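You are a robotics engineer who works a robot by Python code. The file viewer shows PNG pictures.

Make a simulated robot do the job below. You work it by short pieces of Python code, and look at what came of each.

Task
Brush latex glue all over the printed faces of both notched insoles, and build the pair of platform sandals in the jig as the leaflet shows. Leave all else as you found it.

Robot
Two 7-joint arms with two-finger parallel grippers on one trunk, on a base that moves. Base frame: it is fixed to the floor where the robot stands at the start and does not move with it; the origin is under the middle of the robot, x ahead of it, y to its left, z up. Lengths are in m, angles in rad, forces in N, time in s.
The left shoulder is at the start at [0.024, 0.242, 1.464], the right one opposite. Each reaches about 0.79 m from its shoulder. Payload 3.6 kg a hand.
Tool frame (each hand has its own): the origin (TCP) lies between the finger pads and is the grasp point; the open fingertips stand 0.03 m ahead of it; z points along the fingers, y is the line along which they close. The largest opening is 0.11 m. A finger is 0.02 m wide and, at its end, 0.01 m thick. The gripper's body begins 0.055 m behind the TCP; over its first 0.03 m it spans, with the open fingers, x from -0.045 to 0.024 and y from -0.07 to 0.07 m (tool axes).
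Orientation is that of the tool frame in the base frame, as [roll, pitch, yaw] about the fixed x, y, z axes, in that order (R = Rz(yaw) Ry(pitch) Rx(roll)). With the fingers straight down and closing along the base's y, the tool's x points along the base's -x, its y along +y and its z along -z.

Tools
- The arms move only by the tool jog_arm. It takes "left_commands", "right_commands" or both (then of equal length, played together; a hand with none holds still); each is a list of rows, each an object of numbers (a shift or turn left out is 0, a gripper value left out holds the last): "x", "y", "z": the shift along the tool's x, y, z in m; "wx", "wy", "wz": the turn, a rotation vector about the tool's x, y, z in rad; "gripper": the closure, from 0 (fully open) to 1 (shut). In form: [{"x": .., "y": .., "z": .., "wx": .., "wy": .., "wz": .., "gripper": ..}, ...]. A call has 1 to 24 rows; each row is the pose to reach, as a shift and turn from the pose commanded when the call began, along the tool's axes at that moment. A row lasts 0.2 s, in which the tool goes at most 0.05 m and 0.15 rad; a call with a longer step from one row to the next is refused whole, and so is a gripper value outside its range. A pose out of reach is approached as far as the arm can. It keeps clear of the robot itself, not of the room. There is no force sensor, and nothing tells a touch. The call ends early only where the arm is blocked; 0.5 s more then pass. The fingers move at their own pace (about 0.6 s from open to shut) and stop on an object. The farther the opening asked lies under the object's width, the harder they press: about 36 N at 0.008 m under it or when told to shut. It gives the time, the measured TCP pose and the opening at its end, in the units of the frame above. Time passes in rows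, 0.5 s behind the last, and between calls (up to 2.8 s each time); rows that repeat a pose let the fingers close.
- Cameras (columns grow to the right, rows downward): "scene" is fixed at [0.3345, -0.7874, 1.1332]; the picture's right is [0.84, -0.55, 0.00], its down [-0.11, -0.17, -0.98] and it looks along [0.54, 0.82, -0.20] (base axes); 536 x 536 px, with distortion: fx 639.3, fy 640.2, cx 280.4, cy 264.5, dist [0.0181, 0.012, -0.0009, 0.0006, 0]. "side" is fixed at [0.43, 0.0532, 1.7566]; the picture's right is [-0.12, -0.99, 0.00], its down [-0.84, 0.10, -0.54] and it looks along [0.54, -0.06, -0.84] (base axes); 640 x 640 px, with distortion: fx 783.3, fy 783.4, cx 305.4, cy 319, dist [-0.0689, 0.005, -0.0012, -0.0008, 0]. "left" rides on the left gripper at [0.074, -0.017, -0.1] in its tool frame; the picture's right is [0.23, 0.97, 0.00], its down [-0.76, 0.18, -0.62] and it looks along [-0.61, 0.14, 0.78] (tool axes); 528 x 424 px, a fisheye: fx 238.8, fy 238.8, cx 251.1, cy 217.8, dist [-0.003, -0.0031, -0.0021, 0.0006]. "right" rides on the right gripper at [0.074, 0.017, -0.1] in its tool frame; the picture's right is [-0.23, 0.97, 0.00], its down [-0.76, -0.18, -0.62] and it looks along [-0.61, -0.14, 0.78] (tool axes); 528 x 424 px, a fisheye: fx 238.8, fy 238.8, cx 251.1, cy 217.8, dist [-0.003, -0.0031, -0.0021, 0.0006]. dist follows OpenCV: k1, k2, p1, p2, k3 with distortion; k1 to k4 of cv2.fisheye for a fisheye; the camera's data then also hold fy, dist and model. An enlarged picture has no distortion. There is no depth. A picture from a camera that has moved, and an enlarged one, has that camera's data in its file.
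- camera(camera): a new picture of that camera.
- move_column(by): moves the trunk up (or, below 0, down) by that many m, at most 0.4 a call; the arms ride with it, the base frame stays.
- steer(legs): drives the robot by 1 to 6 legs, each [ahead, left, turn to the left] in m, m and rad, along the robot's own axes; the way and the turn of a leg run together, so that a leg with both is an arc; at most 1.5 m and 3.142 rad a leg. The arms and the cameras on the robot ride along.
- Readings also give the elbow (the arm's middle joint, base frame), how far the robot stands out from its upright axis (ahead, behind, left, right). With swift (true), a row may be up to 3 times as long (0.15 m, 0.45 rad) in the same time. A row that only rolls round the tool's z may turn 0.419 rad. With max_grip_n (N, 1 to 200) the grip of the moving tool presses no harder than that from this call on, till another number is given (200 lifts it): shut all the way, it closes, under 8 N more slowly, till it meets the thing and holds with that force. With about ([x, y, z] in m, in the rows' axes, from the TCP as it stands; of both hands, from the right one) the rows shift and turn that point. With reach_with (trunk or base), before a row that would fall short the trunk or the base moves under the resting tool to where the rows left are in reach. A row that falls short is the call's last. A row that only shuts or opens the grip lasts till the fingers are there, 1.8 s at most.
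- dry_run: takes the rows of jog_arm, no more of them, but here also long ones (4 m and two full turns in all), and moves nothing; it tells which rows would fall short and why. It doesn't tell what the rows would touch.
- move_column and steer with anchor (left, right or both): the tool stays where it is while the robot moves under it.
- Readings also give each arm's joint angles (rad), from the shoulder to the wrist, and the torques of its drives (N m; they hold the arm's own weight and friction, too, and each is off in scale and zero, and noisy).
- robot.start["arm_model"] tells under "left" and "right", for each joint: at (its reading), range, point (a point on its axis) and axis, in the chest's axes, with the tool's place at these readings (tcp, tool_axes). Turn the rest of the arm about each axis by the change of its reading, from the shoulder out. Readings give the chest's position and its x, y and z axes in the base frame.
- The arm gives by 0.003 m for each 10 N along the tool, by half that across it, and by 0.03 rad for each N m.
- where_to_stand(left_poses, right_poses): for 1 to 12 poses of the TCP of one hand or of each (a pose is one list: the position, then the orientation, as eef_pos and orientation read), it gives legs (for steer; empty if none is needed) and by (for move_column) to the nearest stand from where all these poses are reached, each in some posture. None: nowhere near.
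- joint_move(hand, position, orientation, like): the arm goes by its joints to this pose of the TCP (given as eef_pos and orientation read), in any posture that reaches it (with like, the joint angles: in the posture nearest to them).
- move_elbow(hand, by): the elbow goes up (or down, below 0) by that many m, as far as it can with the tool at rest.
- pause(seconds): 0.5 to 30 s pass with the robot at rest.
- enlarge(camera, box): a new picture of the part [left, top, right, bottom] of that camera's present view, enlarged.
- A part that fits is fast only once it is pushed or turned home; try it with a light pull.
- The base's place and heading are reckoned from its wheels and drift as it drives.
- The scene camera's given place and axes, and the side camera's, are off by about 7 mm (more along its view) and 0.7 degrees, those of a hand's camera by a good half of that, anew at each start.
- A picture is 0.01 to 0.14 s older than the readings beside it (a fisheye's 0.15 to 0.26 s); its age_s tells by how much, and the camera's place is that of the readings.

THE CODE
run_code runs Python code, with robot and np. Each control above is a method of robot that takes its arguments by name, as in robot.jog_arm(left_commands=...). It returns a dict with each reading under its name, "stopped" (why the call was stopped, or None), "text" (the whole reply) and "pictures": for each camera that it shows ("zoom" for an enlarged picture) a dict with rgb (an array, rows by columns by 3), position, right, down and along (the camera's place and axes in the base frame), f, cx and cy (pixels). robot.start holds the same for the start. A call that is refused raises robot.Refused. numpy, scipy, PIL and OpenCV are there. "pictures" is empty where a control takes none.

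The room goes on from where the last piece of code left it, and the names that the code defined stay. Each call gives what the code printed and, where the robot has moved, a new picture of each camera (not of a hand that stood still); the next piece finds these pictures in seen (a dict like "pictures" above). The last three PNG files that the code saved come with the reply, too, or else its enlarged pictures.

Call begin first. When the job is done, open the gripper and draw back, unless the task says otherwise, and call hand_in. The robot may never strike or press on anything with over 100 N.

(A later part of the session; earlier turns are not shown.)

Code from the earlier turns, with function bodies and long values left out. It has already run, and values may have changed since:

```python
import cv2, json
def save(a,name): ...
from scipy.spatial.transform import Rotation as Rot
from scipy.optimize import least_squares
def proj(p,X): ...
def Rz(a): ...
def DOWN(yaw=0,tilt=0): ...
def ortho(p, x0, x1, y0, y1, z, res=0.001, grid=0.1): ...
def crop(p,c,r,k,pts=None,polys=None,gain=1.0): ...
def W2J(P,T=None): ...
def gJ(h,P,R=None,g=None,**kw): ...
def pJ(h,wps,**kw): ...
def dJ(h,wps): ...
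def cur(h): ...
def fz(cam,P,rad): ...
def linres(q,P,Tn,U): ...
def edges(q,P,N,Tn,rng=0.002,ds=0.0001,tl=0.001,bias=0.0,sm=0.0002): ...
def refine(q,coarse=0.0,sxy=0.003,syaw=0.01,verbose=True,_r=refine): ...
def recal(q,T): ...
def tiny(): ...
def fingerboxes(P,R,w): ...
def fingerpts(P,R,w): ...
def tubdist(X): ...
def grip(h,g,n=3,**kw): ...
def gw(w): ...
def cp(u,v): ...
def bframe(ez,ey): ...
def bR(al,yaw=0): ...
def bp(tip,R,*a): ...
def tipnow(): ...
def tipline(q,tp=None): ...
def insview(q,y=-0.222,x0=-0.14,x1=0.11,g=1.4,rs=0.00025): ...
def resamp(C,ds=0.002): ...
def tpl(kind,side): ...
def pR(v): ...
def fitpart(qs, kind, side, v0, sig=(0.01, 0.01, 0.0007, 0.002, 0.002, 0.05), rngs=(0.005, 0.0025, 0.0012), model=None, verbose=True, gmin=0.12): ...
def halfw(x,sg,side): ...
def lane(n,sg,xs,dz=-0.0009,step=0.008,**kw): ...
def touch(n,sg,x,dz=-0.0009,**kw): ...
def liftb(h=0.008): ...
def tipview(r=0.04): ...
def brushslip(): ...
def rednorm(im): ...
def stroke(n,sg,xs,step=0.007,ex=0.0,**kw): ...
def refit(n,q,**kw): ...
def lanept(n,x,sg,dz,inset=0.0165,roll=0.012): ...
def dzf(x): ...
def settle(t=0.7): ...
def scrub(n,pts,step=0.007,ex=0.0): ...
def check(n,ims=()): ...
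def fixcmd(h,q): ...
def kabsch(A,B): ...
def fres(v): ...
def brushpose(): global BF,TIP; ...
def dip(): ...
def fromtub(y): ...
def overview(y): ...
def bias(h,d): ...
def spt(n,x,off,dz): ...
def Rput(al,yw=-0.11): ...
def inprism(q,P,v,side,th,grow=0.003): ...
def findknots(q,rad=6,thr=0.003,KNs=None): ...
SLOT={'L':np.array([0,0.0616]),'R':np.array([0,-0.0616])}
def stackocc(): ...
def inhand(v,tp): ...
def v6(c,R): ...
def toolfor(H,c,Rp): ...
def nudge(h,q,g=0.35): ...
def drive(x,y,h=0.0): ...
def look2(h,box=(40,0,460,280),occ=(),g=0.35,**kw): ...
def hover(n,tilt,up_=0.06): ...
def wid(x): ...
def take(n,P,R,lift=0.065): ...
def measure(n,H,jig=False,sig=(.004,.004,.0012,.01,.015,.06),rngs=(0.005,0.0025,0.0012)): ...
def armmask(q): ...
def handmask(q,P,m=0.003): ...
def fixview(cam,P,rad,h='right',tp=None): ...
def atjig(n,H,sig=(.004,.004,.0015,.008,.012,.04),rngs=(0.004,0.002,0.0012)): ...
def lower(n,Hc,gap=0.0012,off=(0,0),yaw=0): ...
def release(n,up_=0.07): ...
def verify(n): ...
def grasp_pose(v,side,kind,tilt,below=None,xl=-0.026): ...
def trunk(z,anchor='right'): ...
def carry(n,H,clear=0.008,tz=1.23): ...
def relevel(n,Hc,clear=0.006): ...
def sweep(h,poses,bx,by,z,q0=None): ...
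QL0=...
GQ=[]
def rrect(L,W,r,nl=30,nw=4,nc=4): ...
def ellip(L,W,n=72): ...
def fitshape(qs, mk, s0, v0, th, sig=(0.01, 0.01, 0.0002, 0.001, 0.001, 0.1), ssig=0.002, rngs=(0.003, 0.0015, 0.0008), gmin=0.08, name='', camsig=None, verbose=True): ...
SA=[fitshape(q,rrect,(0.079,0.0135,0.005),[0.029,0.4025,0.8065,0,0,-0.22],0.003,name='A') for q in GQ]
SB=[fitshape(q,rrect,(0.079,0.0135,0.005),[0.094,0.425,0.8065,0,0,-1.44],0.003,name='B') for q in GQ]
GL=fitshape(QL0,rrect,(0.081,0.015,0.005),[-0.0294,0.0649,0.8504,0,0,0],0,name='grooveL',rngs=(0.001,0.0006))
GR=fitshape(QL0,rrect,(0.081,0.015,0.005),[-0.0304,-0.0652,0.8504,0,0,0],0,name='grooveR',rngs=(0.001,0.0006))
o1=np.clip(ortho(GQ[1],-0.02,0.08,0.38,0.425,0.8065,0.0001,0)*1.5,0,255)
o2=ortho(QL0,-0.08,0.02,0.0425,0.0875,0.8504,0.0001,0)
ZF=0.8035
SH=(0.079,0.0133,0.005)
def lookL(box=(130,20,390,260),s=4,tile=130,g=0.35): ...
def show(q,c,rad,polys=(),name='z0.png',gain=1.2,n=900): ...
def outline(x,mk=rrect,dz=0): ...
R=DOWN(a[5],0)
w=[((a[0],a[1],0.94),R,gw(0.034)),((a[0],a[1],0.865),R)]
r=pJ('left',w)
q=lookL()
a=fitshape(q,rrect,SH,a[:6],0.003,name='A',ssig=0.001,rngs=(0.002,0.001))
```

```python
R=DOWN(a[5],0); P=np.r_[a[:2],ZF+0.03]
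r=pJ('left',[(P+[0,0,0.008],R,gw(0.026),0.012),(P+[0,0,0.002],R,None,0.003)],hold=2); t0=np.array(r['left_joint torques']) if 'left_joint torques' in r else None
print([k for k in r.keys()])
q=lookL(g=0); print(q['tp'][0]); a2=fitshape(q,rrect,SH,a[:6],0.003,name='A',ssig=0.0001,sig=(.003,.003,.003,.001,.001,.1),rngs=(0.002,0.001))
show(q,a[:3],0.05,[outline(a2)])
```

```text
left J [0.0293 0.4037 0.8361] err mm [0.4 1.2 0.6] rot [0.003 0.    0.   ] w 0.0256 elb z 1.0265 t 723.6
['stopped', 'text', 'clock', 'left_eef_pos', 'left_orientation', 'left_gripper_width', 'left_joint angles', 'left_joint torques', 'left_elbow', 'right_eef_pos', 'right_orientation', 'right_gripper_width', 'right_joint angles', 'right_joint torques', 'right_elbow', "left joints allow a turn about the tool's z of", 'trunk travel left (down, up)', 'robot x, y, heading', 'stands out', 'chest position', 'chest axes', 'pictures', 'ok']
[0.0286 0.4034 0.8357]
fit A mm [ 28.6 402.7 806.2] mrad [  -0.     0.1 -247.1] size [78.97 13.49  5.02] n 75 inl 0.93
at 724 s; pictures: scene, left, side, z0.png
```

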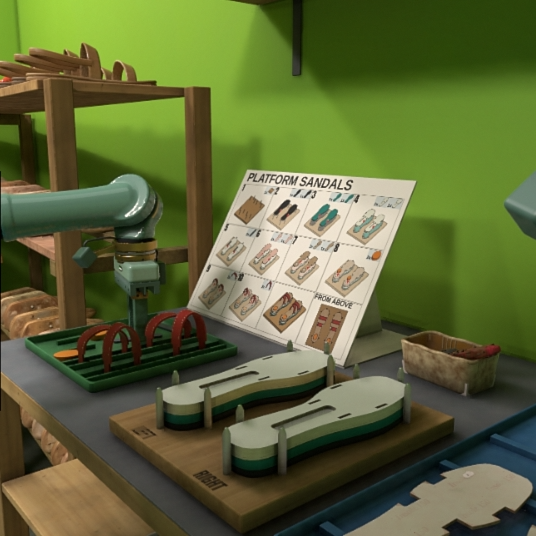

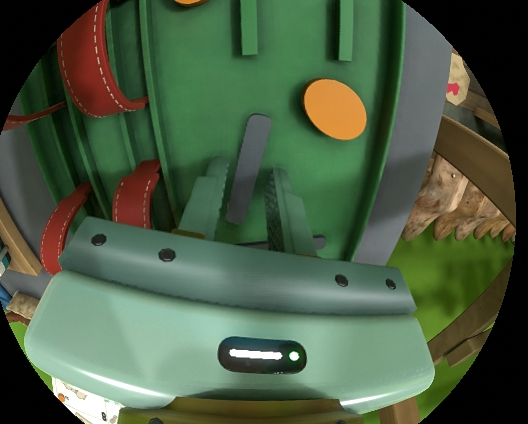

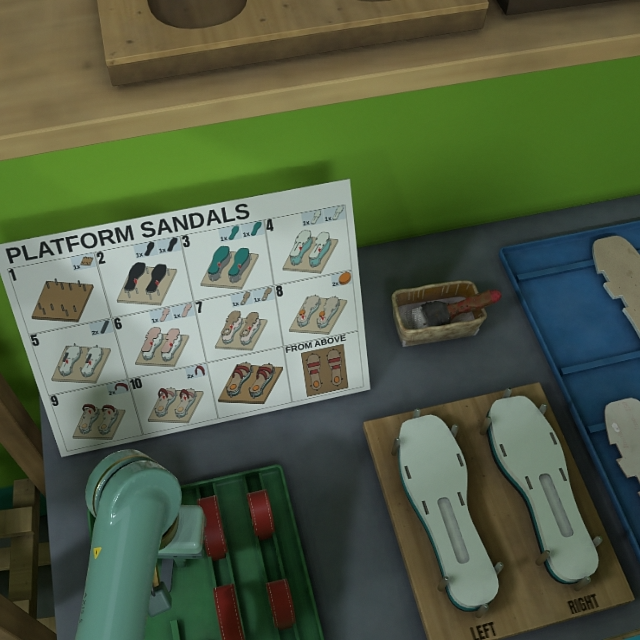

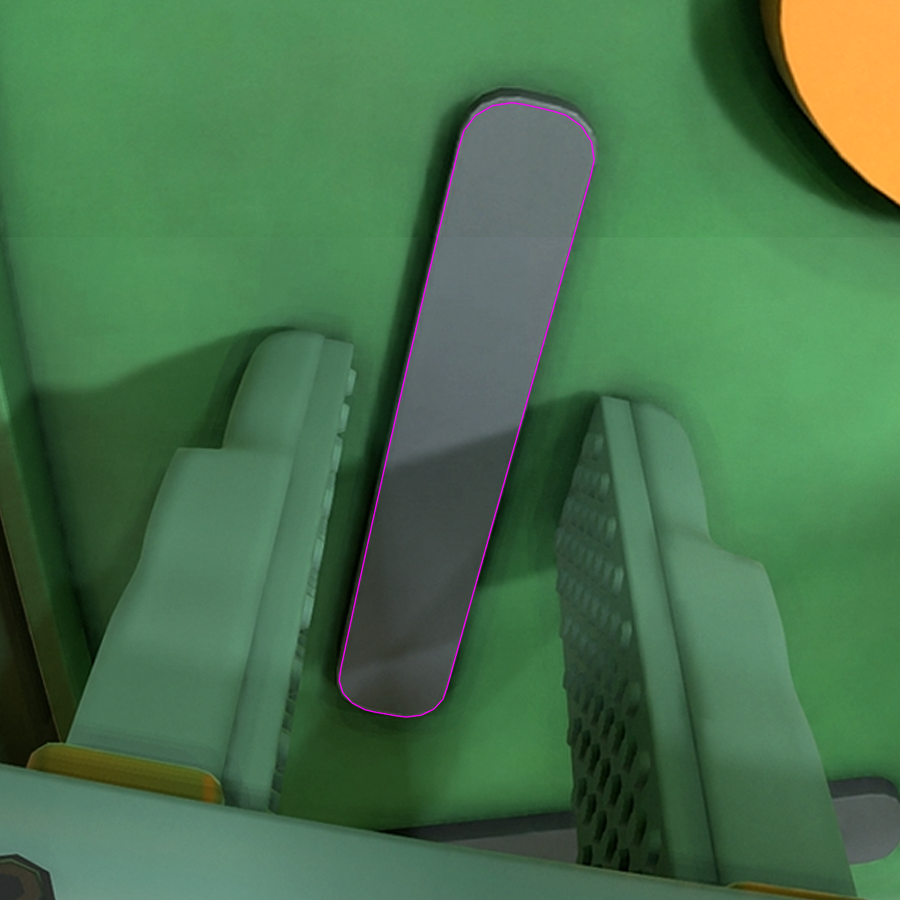

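```python
r=pJ('left',[(P+[0,-0.0005,-0.0006],R,None,0.0015)],hold=2)
grip('left',gw(0.018),2); r=grip('left',1.0,3)
r=pJ('left',[(P+[0,0,0.004],R,None,0.002),(P+[0,0,0.04],R,None,0.015)])
q=lookL(g=0); H=inhand(a2[:6],(np.r_[P[:2],ZF+0.03],R)); v0=v6(q['tp'][0]+q['tp'][1]@H[0],q['tp'][1]@H[1])
x=fitshape(q,rrect,(0.079,0.0135,0.005),v0,0.003,name='A in hand',ssig=0.00005,sig=(.003,.002,.001,.003,.03,.02),rngs=(0.002,0.001))
HA=inhand(x[:6],q['tp']); print(HA[0],q['w']); show(q,x[:3],0.05,[outline(x)])
```

```text
left J [0.0281 0.4039 0.8335] err mm [-0.8  1.8  0.6] rot [0.003 0.    0.   ] w 0.0258 elb z 1.0232 t 725.1
grip left 0.018 None err [-0.6  1.5  0.5]
grip left 0.013 None err [-0.5  1.3  0.5]
left J [0.0289 0.4045 0.8733] err mm [ 0.   1.9 -0.2] rot [0.003 0.002 0.   ] w 0.013 elb z 1.0405 t 728.6
fit A in hand mm [ 28.9 403.7 844.8] mrad [   1.9  -11.5 -246.8] size [79.   13.47  5.  ] n 34 inl 0.94
[-0.001   0.0002  0.0285] 0.013
at 729 s; pictures: scene, left, side, z0.png
```

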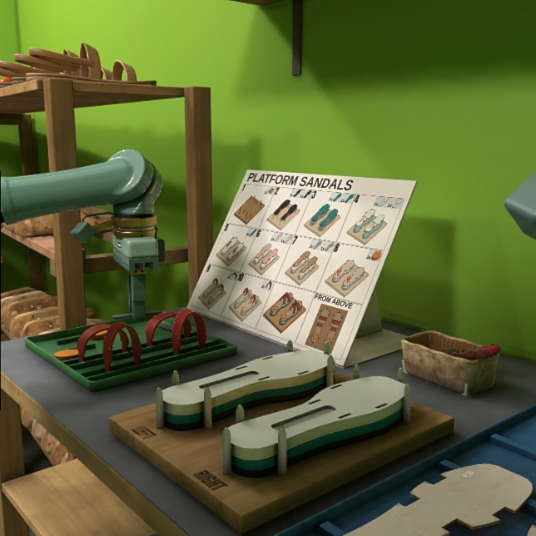

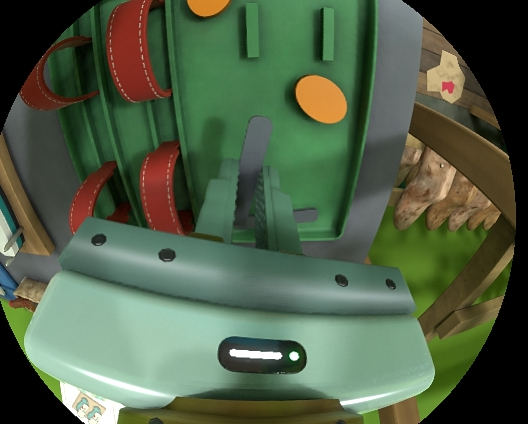

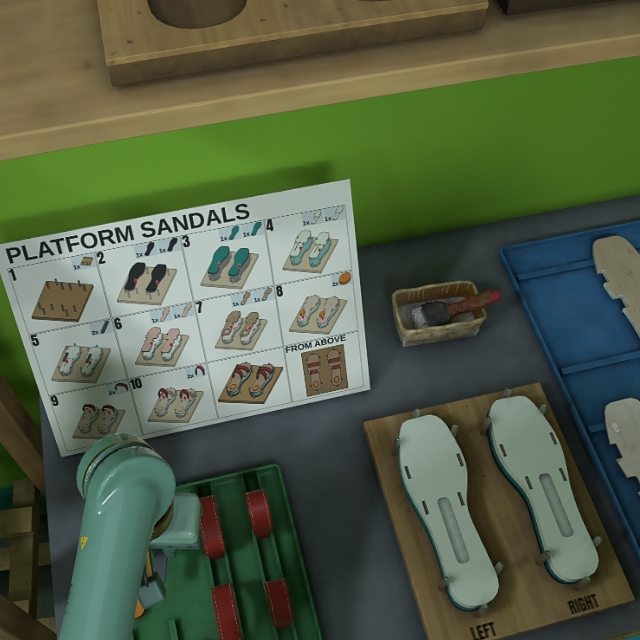

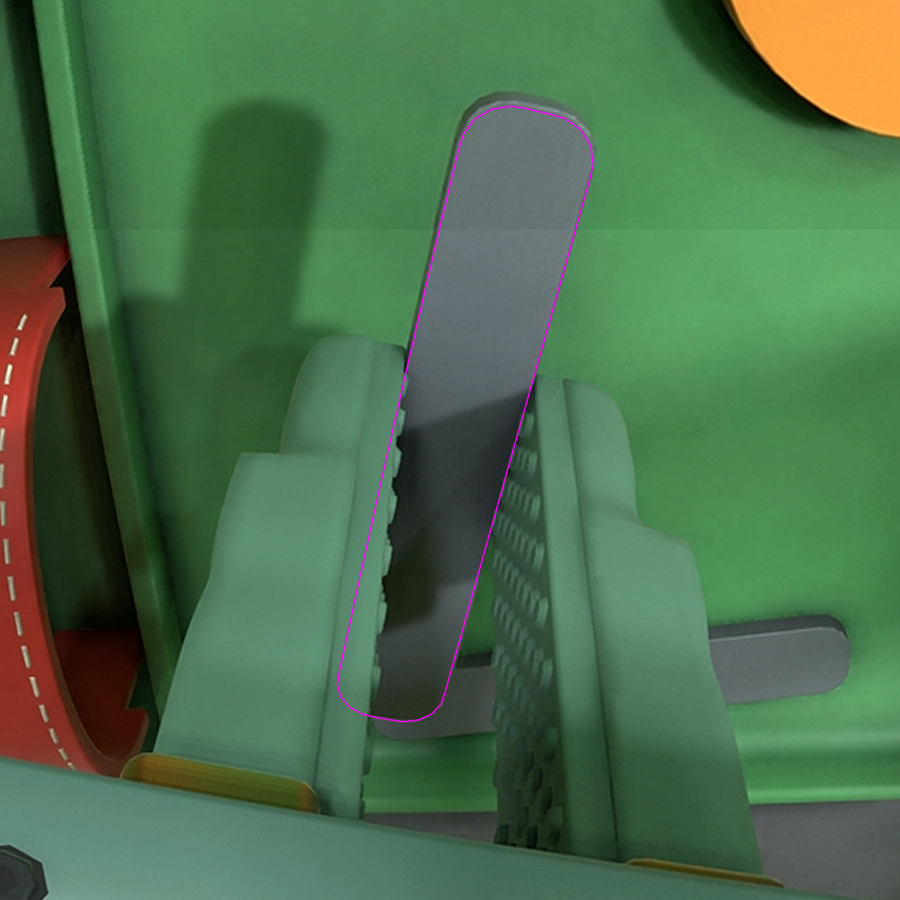

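```python
def rect(L,W,nl=7,nw=2):
    P=[];N=[]
    for s in(-1,1):
        for t in np.linspace(-1,1,nl): P.append([t*(L/2-0.001),s*W/2,0]); N.append([0,s,0])
        for t in np.linspace(-1,1,nw): P.append([s*L/2,t*max(W/2-0.0012,0),0]); N.append([s,0,0])
    P=np.array(P,float);N=np.array(N,float); return P,N,np.c_[-N[:,1],N[:,0],N[:,2]]
WP={'L':fitpart(QL0,'white','L',np.r_[SLOT['L'],0.8504,0,0,0],sig=(.003,.003,.0001,.001,.001,.02),rngs=(0.002,0.001)),
    'R':fitpart(QL0,'white','R',np.r_[SLOT['R'],0.8504,0,0,0],sig=(.003,.003,.0001,.001,.001,.02),rngs=(0.002,0.001))}
SL={}
for s,lst in (('L',[(0.052,0.0954),(0.052,0.0279),(0.0043,0.0882),(0.0043,0.0435)]),('R',[(0.0509,-0.0961),None,(0.0035,-0.0887),(0.0035,-0.0439)])):
    c,Rp=pR(WP[s]); SL[s]=[]
    for xy in lst:
        if xy is None: continue
        x=fitshape(QL0,rect,(0.017,0.004),[*xy,0.8504,0,0,WP[s][5]],0,sig=(.002,.002,.00001,.0001,.0001,.001),rngs=(0.0008,0.0005),verbose=False)
        print(s,np.round(x[:2]*1000,2),'local',np.round(((x[:3]-c)@Rp)[:2]*1000,2),np.round(x[6:]*1000,2))
    g=GL if s=='L' else GR; print(s,'groove local',np.round(((g[:3]-c)@Rp)[:2]*1000,2),g[5]-WP[s][5])
p,R=cur('left'); P1,R1=toolfor((HA[0],DOWN(0,0).T),[GL[0],GL[1],0.8504+0.003+0.006],Rz(GL[5]))
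w=[((p[0],p[1],0.935),R,None,0.02),((P1[0],P1[1],0.935),R1,None,0.03),(P1,R1,None,0.015)]
print(dJ('left',w)); r=pJ('left',w,hold=2)
```

```text
fit white L mm [  0.7  61.8 850.3] mrad [0.4 1.2 0.1] grow -0.09 n 281 inl 0.82
fit white R mm [ -0.5 -62.  850.4] mrad [-0.1 -0.1 -3.1] grow -0.24 n 176 inl 0.82
L [52.15 95.59] local [51.46 33.79] [16.94  4.09]
L [52.28 27.99] local [ 51.59 -33.82] [17.    4.02]
L [ 4.47 88.43] local [ 3.78 26.64] [16.99  4.11]
L [ 4.52 43.61] local [  3.83 -18.18] [16.98  4.06]
L groove local [-29.97   3.24] 0.0018408721014723244
R [ 51.18 -96.02] local [ 51.79 -33.83] [16.97  4.05]
R [  3.39 -88.62] local [  3.97 -26.58] [17.18  4.08]
R [  3.7  -43.68] local [ 4.14 18.36] [17.01  4.09]
R groove local [-29.74  -3.2 ] -0.002254577633015814
every row is in reach
left J [-0.0317  0.0661  0.8889] err mm [-1.4  1.3  1. ] rot [ 0.003  0.002 -0.001] w 0.013 elb z 1.0289 t 733.7
at 734 s; pictures: scene, left, side
```

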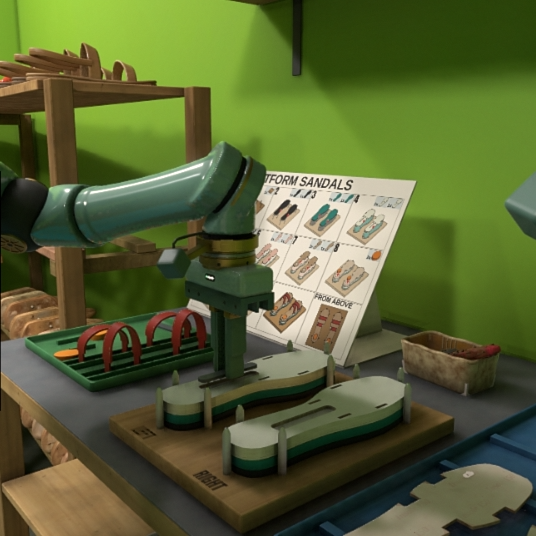

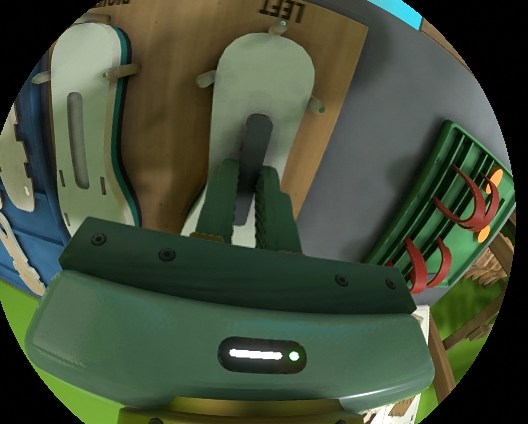

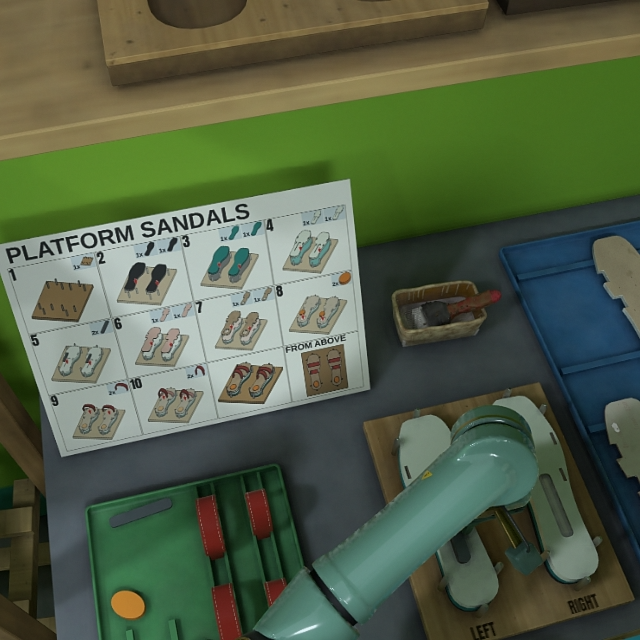

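```python
SLOC={'F':[(0.0516,0.0338),(0.0516,-0.0338)],'B':[(0.0039,0.0266),(0.0039,-0.0182)]}; GLOC=(-0.02985,0.0032)
def loc2J(s,xy,z=None):
    c,Rp=pR(np.r_[WP[s][:3],0,0,WP[s][5]]); p=c+Rp@[xy[0],xy[1]*(1 if s=='L' else -1),0]; p[2]=0.8504 if z is None else z; return p
def wfeats(s,outl=True,slots=True,groove=True):
    c=np.r_[WP[s][:2],0.8504]; Rp=Rz(WP[s][5]); F=[]
    if outl: P,N,T=tpl('white',s); F.append((c+P@Rp.T,N@Rp.T,T@Rp.T,0.0))
    if slots:
        for xy in SLOC['F']+SLOC['B']: P,N,T=rect(0.017,0.00405); F.append((loc2J(s,xy)+P@Rp.T,N@Rp.T,T@Rp.T,None))
    if groove: P,N,T=rrect(0.081,0.01543,0.006); F.append((loc2J(s,GLOC)+P@Rp.T,N@Rp.T,T@Rp.T,None))
    return F
def movecam(q,d):
    Rd=Rot.from_rotvec(d[3:]).as_matrix(); o=dict(q); t=q['tp'][0]
    o['position']=t+Rd@(q['position']-t)+d[:3]
    for k in('right','down','along'): o[k]=Rd@q[k]
    o['tp']=(t+d[:3],Rd@q['tp'][1]); return o
def refcam(q,F,rngs=(0.0025,0.0012,0.0007),sig=(.0012,.0012,.0012,.003,.003,.003),gmin=0.1,hide=None,verbose=True):
    # F: (points, normals, tangents, th); th=0: only edges that face away from the camera; None: all
    P=[];N=[];T=[]
    for p,n,t,th in F:
        m=np.ones(len(p),bool) if th is None else ((q['position']-p)*n).sum(1)<0
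        P.append(p[m]);N.append(n[m]);T.append(t[m])
    P,N,T=map(np.vstack,(P,N,T)); d=np.zeros(6); sig=np.array(sig)
    if hide is not None:
        m=np.ones(len(P),bool); u=proj(q,P)
        for hp in hide:
            hull=cv2.convexHull(proj(q,hp).astype(np.float32)); m&=np.array([cv2.pointPolygonTest(hull,(float(a),float(b)),True)<-6 for a,b in u])
        P,N,T=P[m],N[m],T[m]
    for rng in rngs:
        q2=movecam(q,d); s_,g=edges(q2,P,N,T,rng,bias=0.3,tl=0.0005); m=g>gmin; U=proj(q2,P+N*s_[:,None])[m]; w=q['f']/716*0.8
        f=lambda d:linres(movecam(q,d),P[m],T[m],U)/w
        so=least_squares(lambda d:np.r_[(lambda r:np.sign(r)*np.sqrt(np.log1p(r*r)))(f(d)),d/sig],d,x_scale=0.001); d=so.x
    r=f(d); sd=np.sqrt(np.diag(np.linalg.inv(so.jac.T@so.jac)))
    if verbose: print('refcam',np.round(d*1000,1),'n',len(r),'inl',round(float(np.mean(abs(r)<1.2)),2),'sd',np.round(sd*1000,2))
    o=movecam(q,d); o['U']=U[abs(r)<1.2]; return o
def shankcheck(H,s,box=(60,0,400,260)):
    q=lookL(box,s=3,tile=130,g=0); v0=v6(q['tp'][0]+q['tp'][1]@H[0],q['tp'][1]@H[1]); x0=np.r_[v0,0.079,0.0135,0.005]
    q=refcam(q,wfeats('L')+wfeats('R'),hide=[np.vstack([outline(x0),outline(x0,dz=-0.003)])])
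    v0=v6(q['tp'][0]+q['tp'][1]@H[0],q['tp'][1]@H[1])
    zc=fixview('scene',v0[:3],0.06,h='left',tp=q['tp'])
    x=fitshape([q,zc],rrect,(0.079,0.0135,0.005),v0,0.003,name='shank',ssig=0.00005,sig=(.001,.001,.001,.003,.02,.01),rngs=(0.0015,0.0008))
    g=loc2J(s,GLOC); print(' off groove mm',np.round((x[:2]-g[:2])*1000,1),'yaw',round(x[5]-WP[s][5],4),'bottom above top',round((x[2]-0.003-0.8504)*1000,1),'tips',round((q['tp'][0][2]-0.03-0.8504)*1000,1))
    go=outline(np.r_[g,0,0,WP[s][5],0.081,0.0154,0.006])
    show(q,x[:3],0.06,[outline(x),go],gain=1.5); show(zc,x[:3],0.05,[outline(x),go],'z1.png',gain=1.3,n=700)
    return x,q
x,q=shankcheck(HA,'L')
```

```text
refcam [ 0.3 -0.7  0.6 -0.5 -0.6  1.2] n 327 inl 0.92 sd [0.05 0.04 0.09 0.73 0.83 0.33]
fit shank mm [-30.6  65.7 860.8] mrad [ 4.3 -8.5  4.5] size [79.01 13.55  4.99] n 81 inl 0.88
 off groove mm [-1.4  0.7] yaw 0.0044 bottom above top 7.4 tips 8.4
at 734 s; pictures: scene, side, z0.png, z1.png
```

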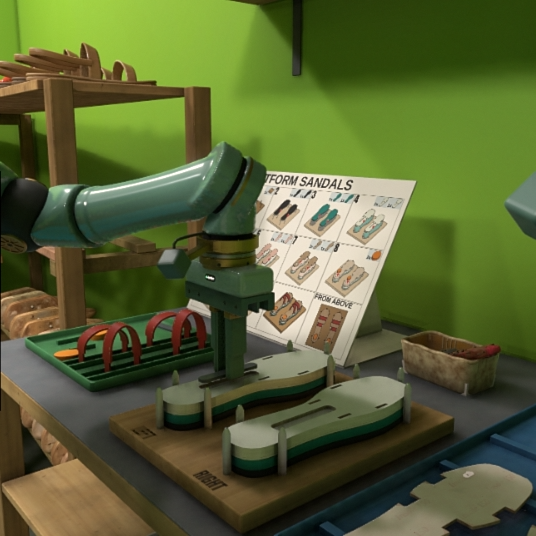

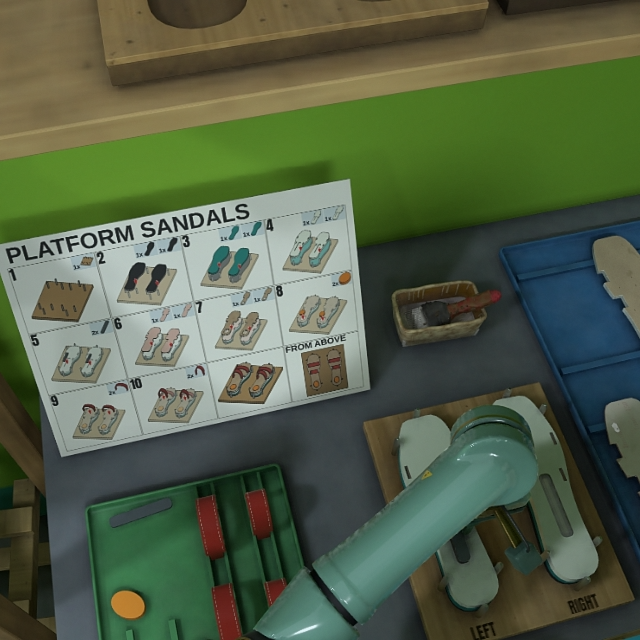

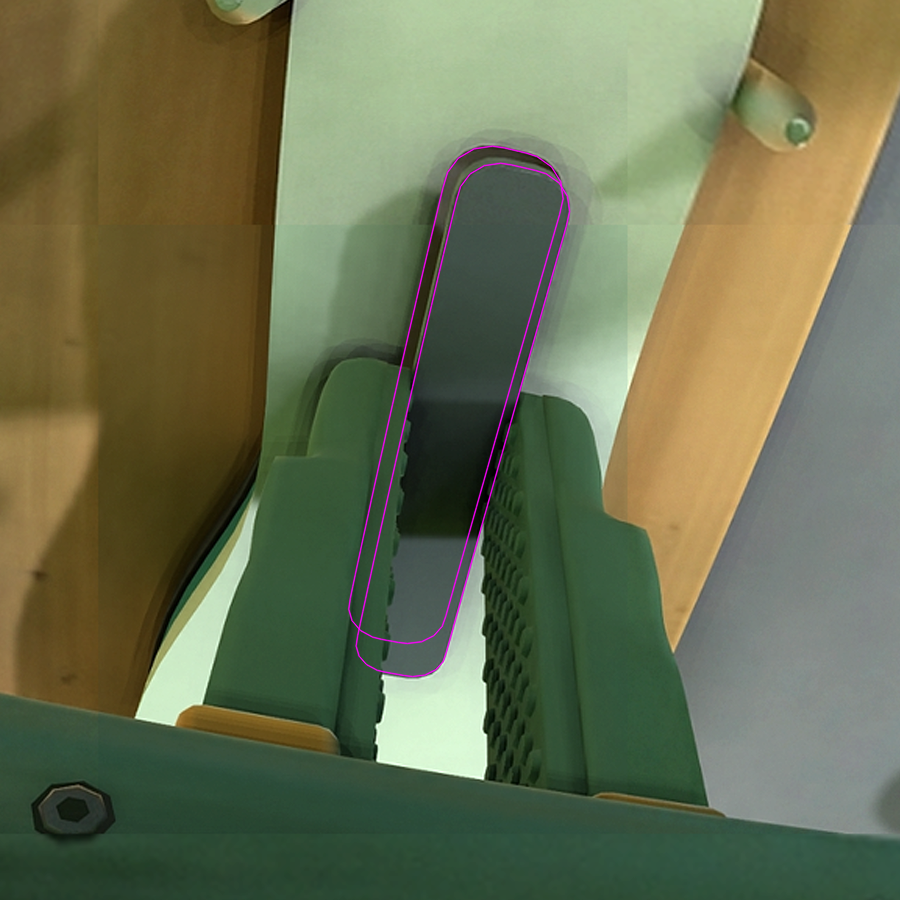

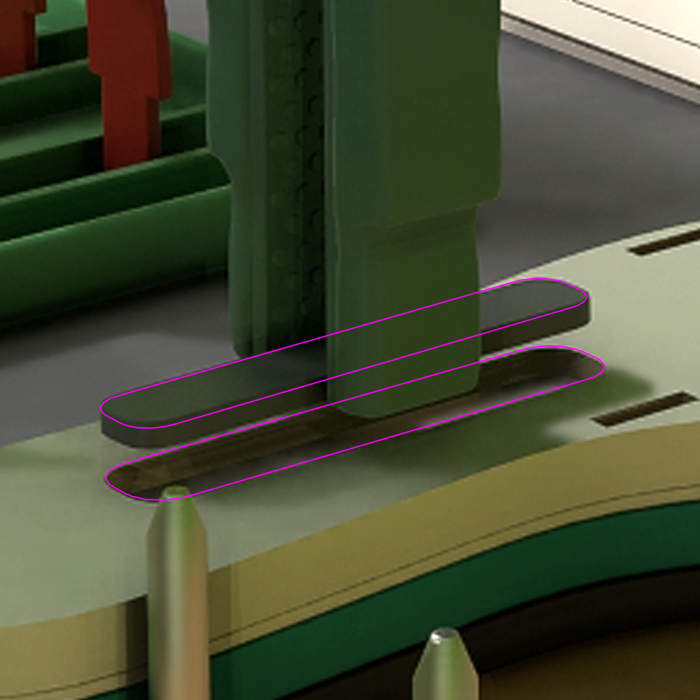

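```python
def shift(h,d,dyaw=0,step=0.003,hold=2,about=None,rot=None):
    p,R=cur(h); Rd=Rz(dyaw) if rot is None else Rot.from_rotvec(rot).as_matrix(); c=p if about is None else np.array(about)
    return pJ(h,[(c+Rd@(p-c)+np.array(d),Rd@R,None,step)],hold=hold)
HA=inhand(x[:6],q['tp']); g=loc2J('L',GLOC)
shift('left',[g[0]-x[0],g[1]-x[1],-0.0055],WP['L'][5]-x[5])
x,q=shankcheck(HA,'L')
```

```text
left J [-0.0293  0.0663  0.8841] err mm [-0.4  2.2  1.7] rot [0.003 0.002 0.004] w 0.013 elb z 1.0279 t 735.2
refcam [ 0.4 -1.2  0.1 -2.  -0.5  0.8] n 324 inl 0.9 sd [0.05 0.04 0.09 0.7  0.84 0.33]
fit shank mm [-28.7  64.5 856. ] mrad [ 3.8 -8.3  3.1] size [79.   13.54  5.  ] n 81 inl 0.86
 off groove mm [ 0.4 -0.5] yaw 0.003 bottom above top 2.6 tips 3.5
at 736 s; pictures: scene, left, side, z0.png, z1.png
```

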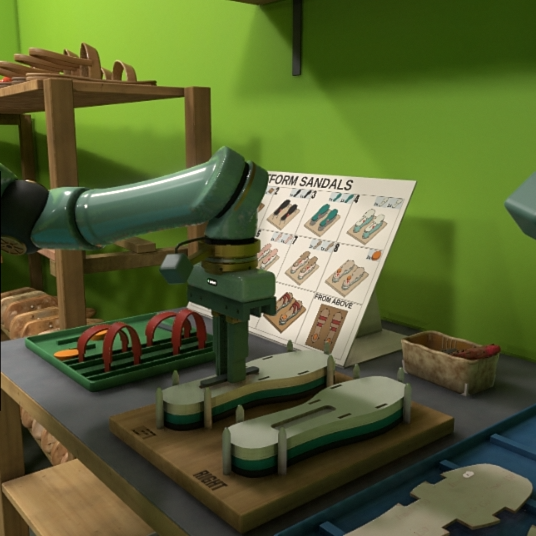

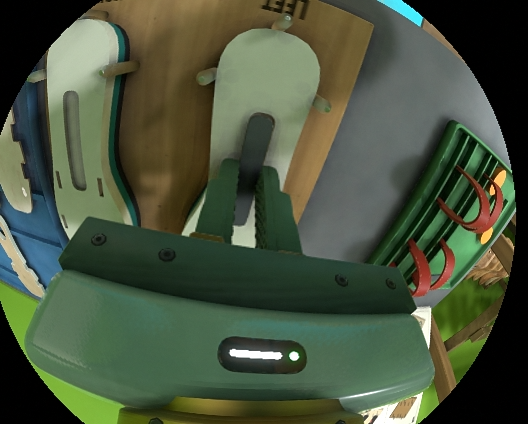

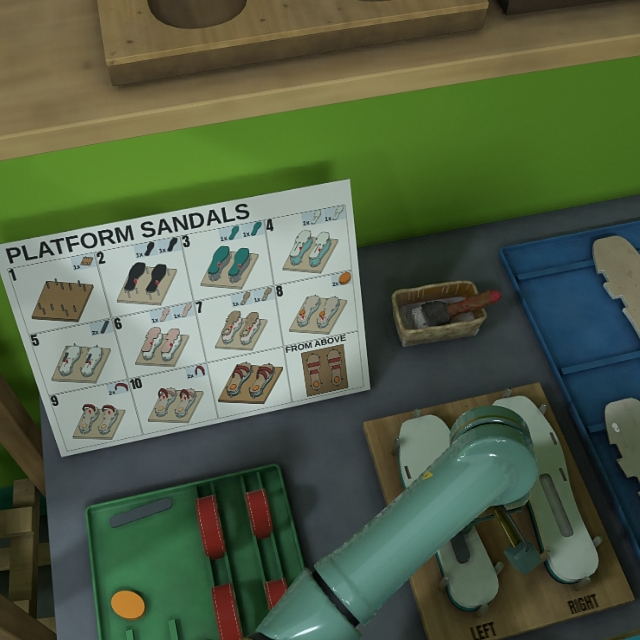

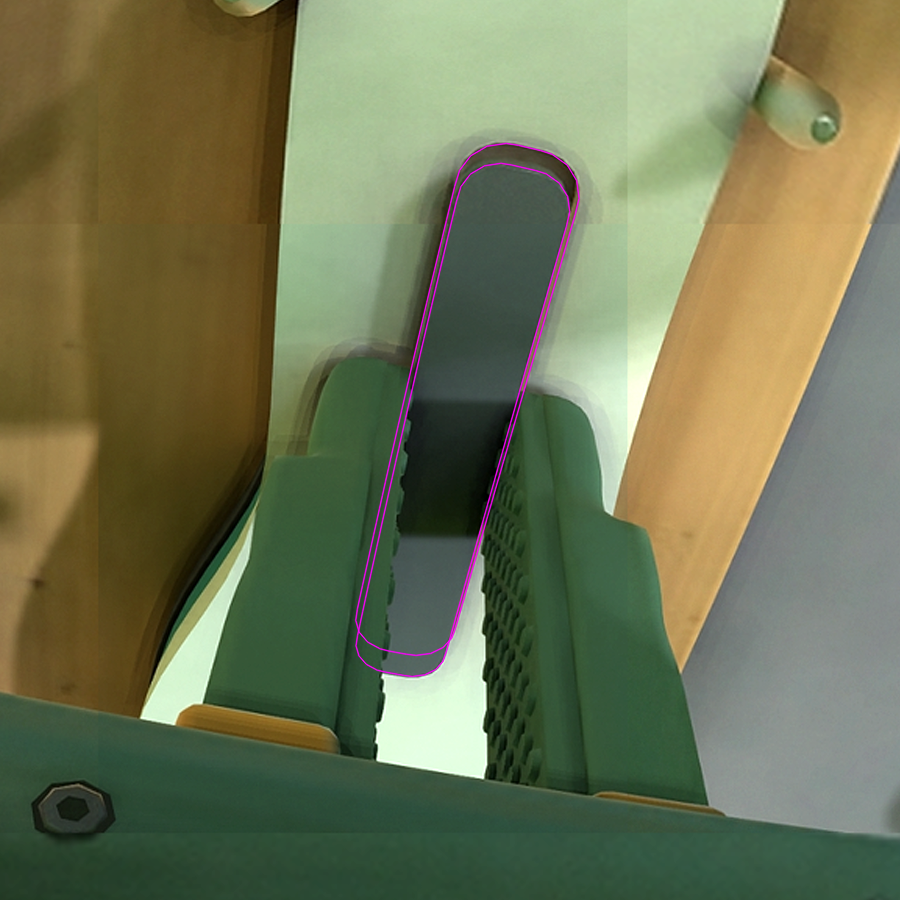

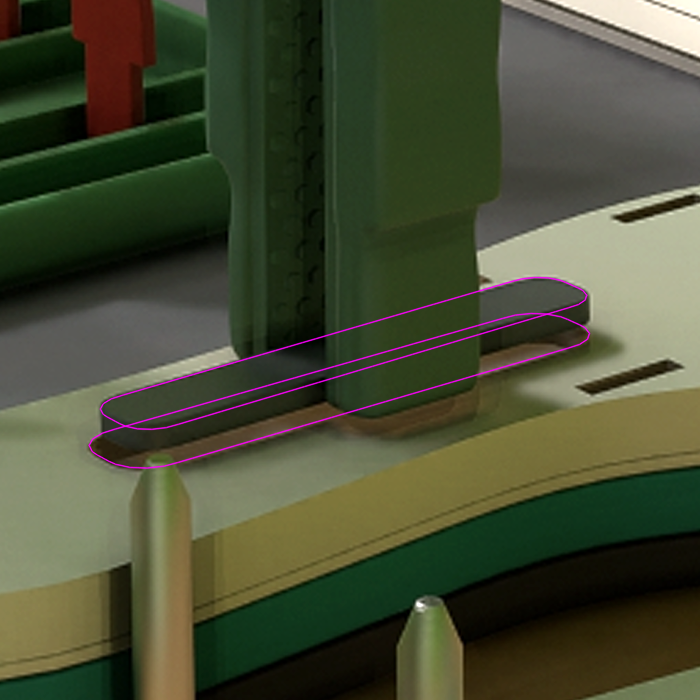

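```python
shift('left',[-0.0003,0.0003,-0.0032],0,step=0.002)
x,q=shankcheck(HA,'L')
```

```text
left J [-0.0291  0.0656  0.8816] err mm [0.1 1.2 2.4] rot [0.003 0.002 0.004] w 0.013 elb z 1.0276 t 736.7
refcam [-0.3 -0.5  0.7 -1.7 -0.3  1. ] n 315 inl 0.9 sd [0.05 0.04 0.09 0.72 0.87 0.34]
fit shank mm [-30.2  65.3 853.9] mrad [  3.6 -14.2   0.7] size [79.01 13.55  4.99] n 83 inl 0.87
 off groove mm [-1.1  0.3] yaw 0.0006 bottom above top 0.5 tips 1.5
at 737 s; pictures: scene, side, z0.png, z1.png
```

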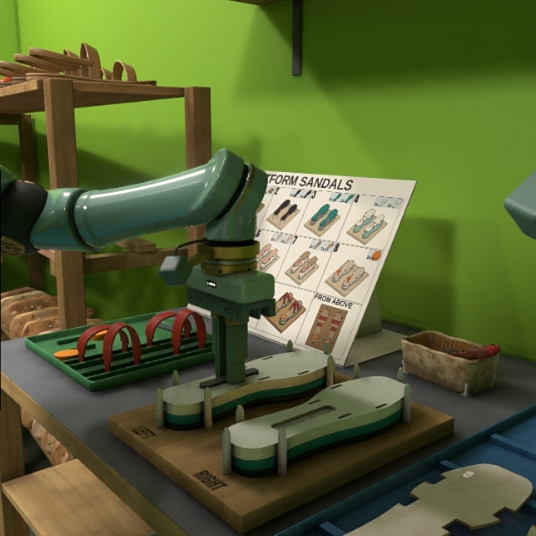

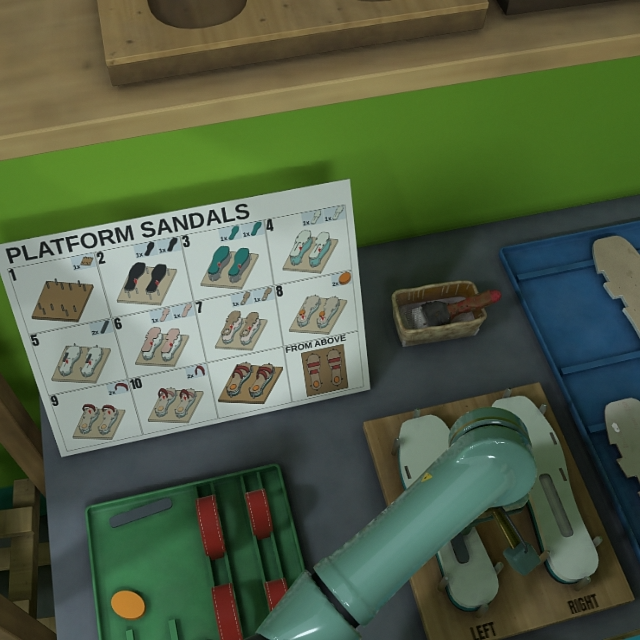

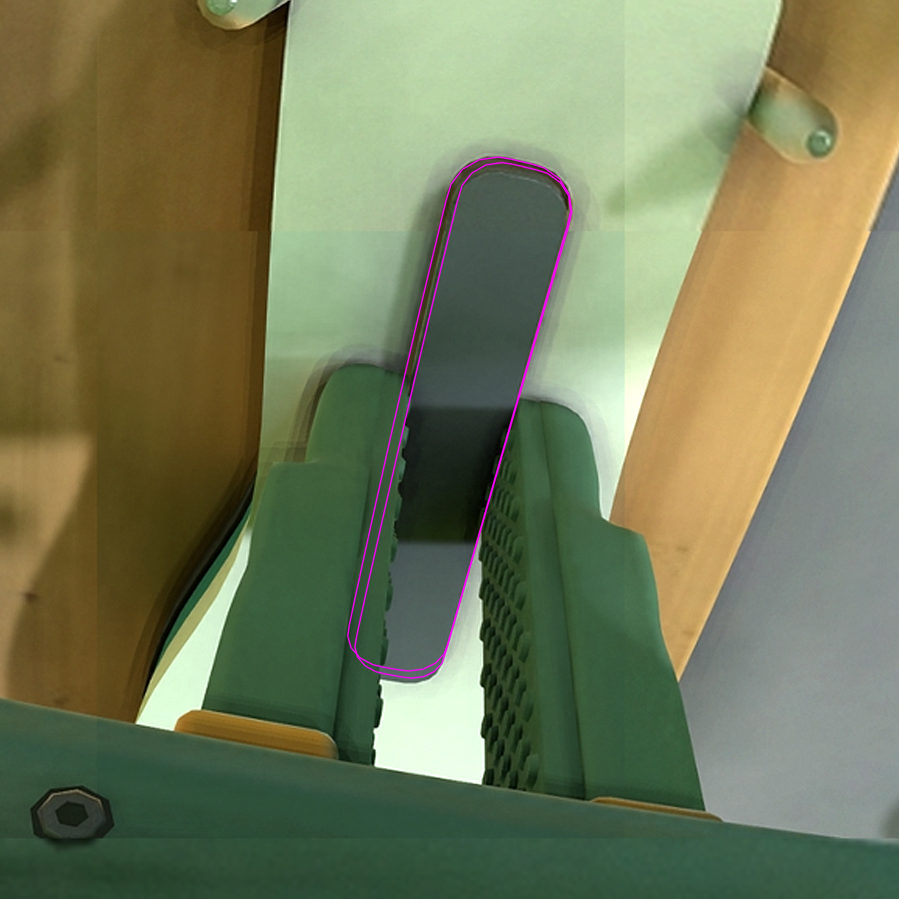

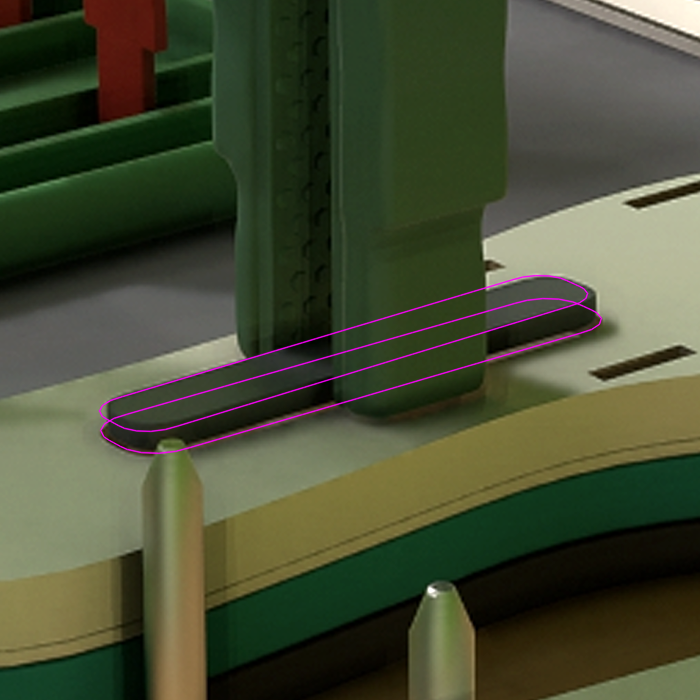

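```python
v0=v6(q['tp'][0]+q['tp'][1]@HA[0],q['tp'][1]@HA[1]); print((v0[:3]-loc2J('L',GLOC))*1000)
grip('left',gw(0.019),3); p,R=cur('left')
pJ('left',[(p+[0,0,0.01],R,None,0.005),(p+[0,0,0.045],R,gw(0.04),0.02)])
q=lookL((60,0,400,260),s=3,g=0); q=refcam(q,wfeats('L',groove=False)+wfeats('R'))
g=loc2J('L',GLOC); show(q,g,0.055,[],gain=1.5); show(fz('scene',g,0.055),g,0.05,[],'z1.png',n=700)
```

```text
[-0.1715  0.188   3.4529]
grip left 0.0186 None err [0.4 1.  2.4]
left J [-0.0308  0.066   0.9251] err mm [-1.5  1.6  0.9] rot [ 0.003 -0.002 -0.001] w 0.0398 elb z 1.0487 t 739.5
refcam [ 0.2 -0.1  0.5 -0.3 -1.3  2.2] n 427 inl 0.86 sd [0.08 0.06 0.08 0.65 0.71 0.29]
at 740 s; pictures: scene, left, side, z0.png, z1.png
```

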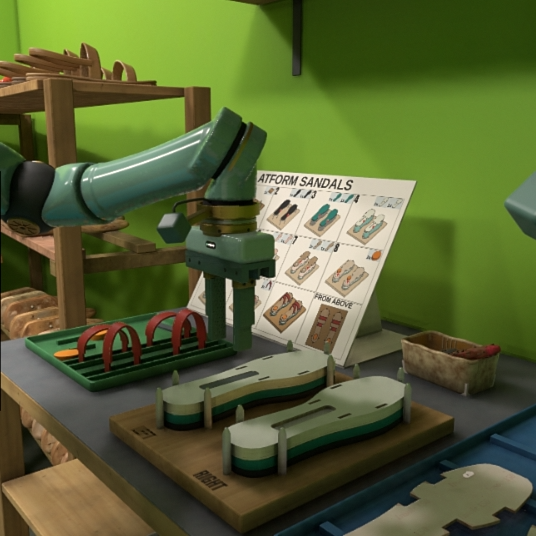

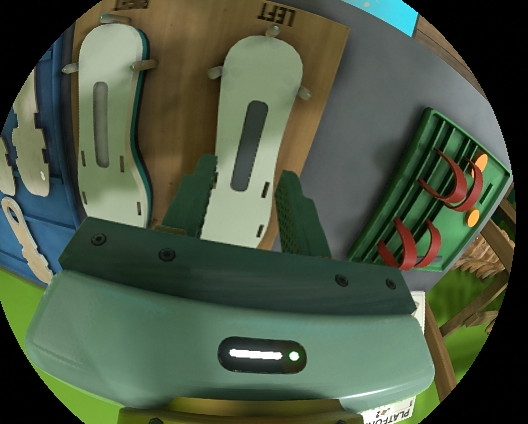

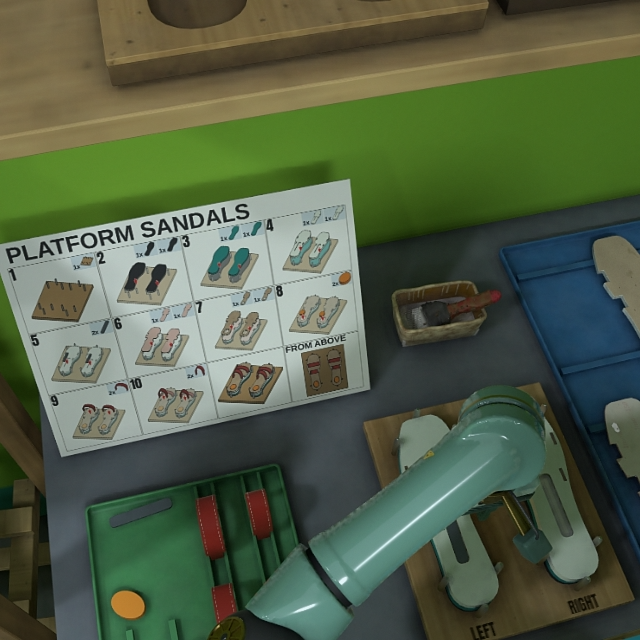

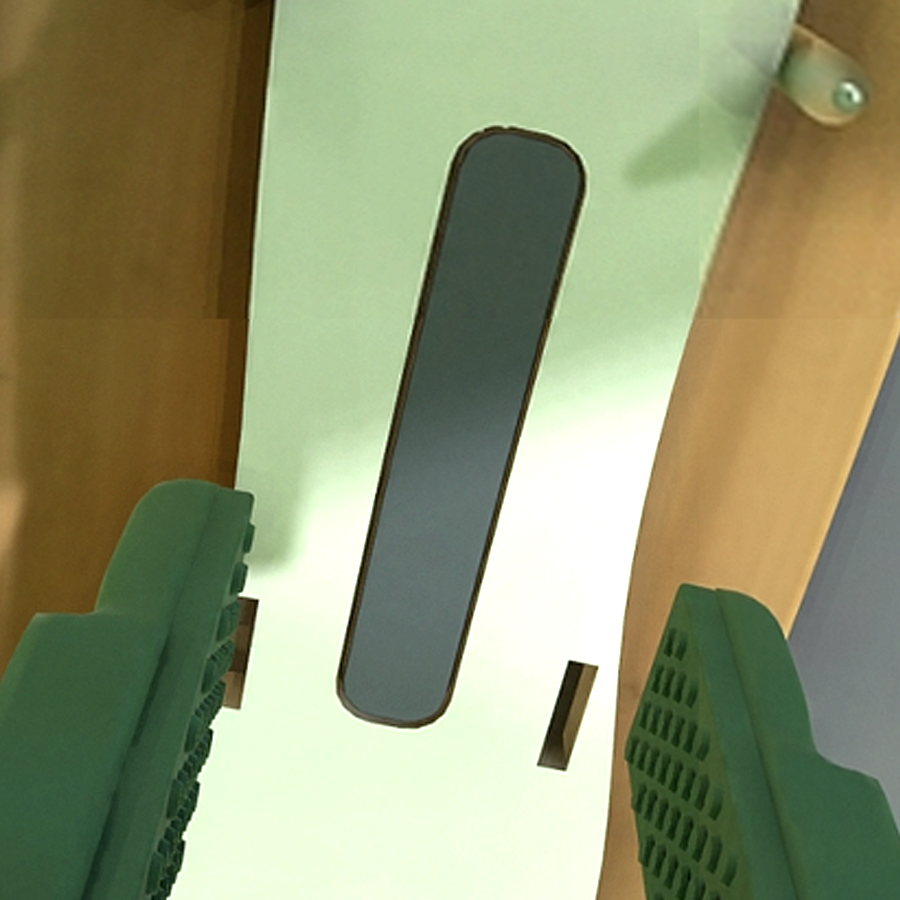

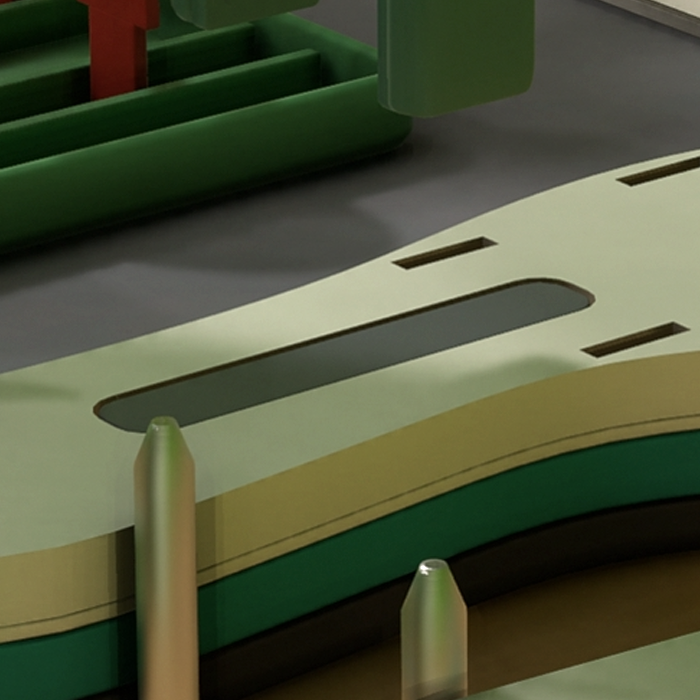

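```python
b=np.mean(SB,0); b[1]+=0.002; R=DOWN(b[5]+np.pi/2,0); p,R0_=cur('left')
w=[((p[0],p[1],0.94),R0_,gw(0.092)),((b[0]-0.004,b[1],0.94),R),((b[0]-0.004,b[1],0.875),R,None,0.02)]
print(dJ('left',w+[((b[0]-0.004,b[1],0.833),R)]))
r=pJ('left',w); q=lookL((110,20,410,260))
b=fitshape(q,rrect,(0.079,0.0135,0.005),b[:6],0.003,name='B',ssig=0.0003,rngs=(0.004,0.002,0.001))
R=DOWN(b[5]+np.pi/2,0); P=np.r_[b[:2],ZF+0.03]+R[:,0]*0.003
show(q,b[:3],0.075,[outline(b)]+[f[:5] for f in fingerboxes(P,R,0.088)])
save(np.clip(ortho(q,0.05,0.13,0.34,0.51,0.8145,0.00017,0.01)*1.2,0,255),'z1.png'); print(r['left_joint angles'],W2J(r['left_elbow']))
```

```text
every row is in reach
left J [0.0891 0.4284 0.8736] err mm [-1.   0.9 -1.4] rot [-0.002  0.005  0.001] w 0.0916 elb z 1.0653 t 743.5
fit B mm [ 95.  427.6 806.5] mrad [   -0.      0.  -1445.7] size [78.94 12.62  4.89] n 84 inl 0.98
[0.941, 0.585, -0.607, 1.066, 1.492, -2.023, 0.951] [-0.1991  0.4553  1.0653]
at 744 s; pictures: scene, left, side, z0.png, z1.png
```

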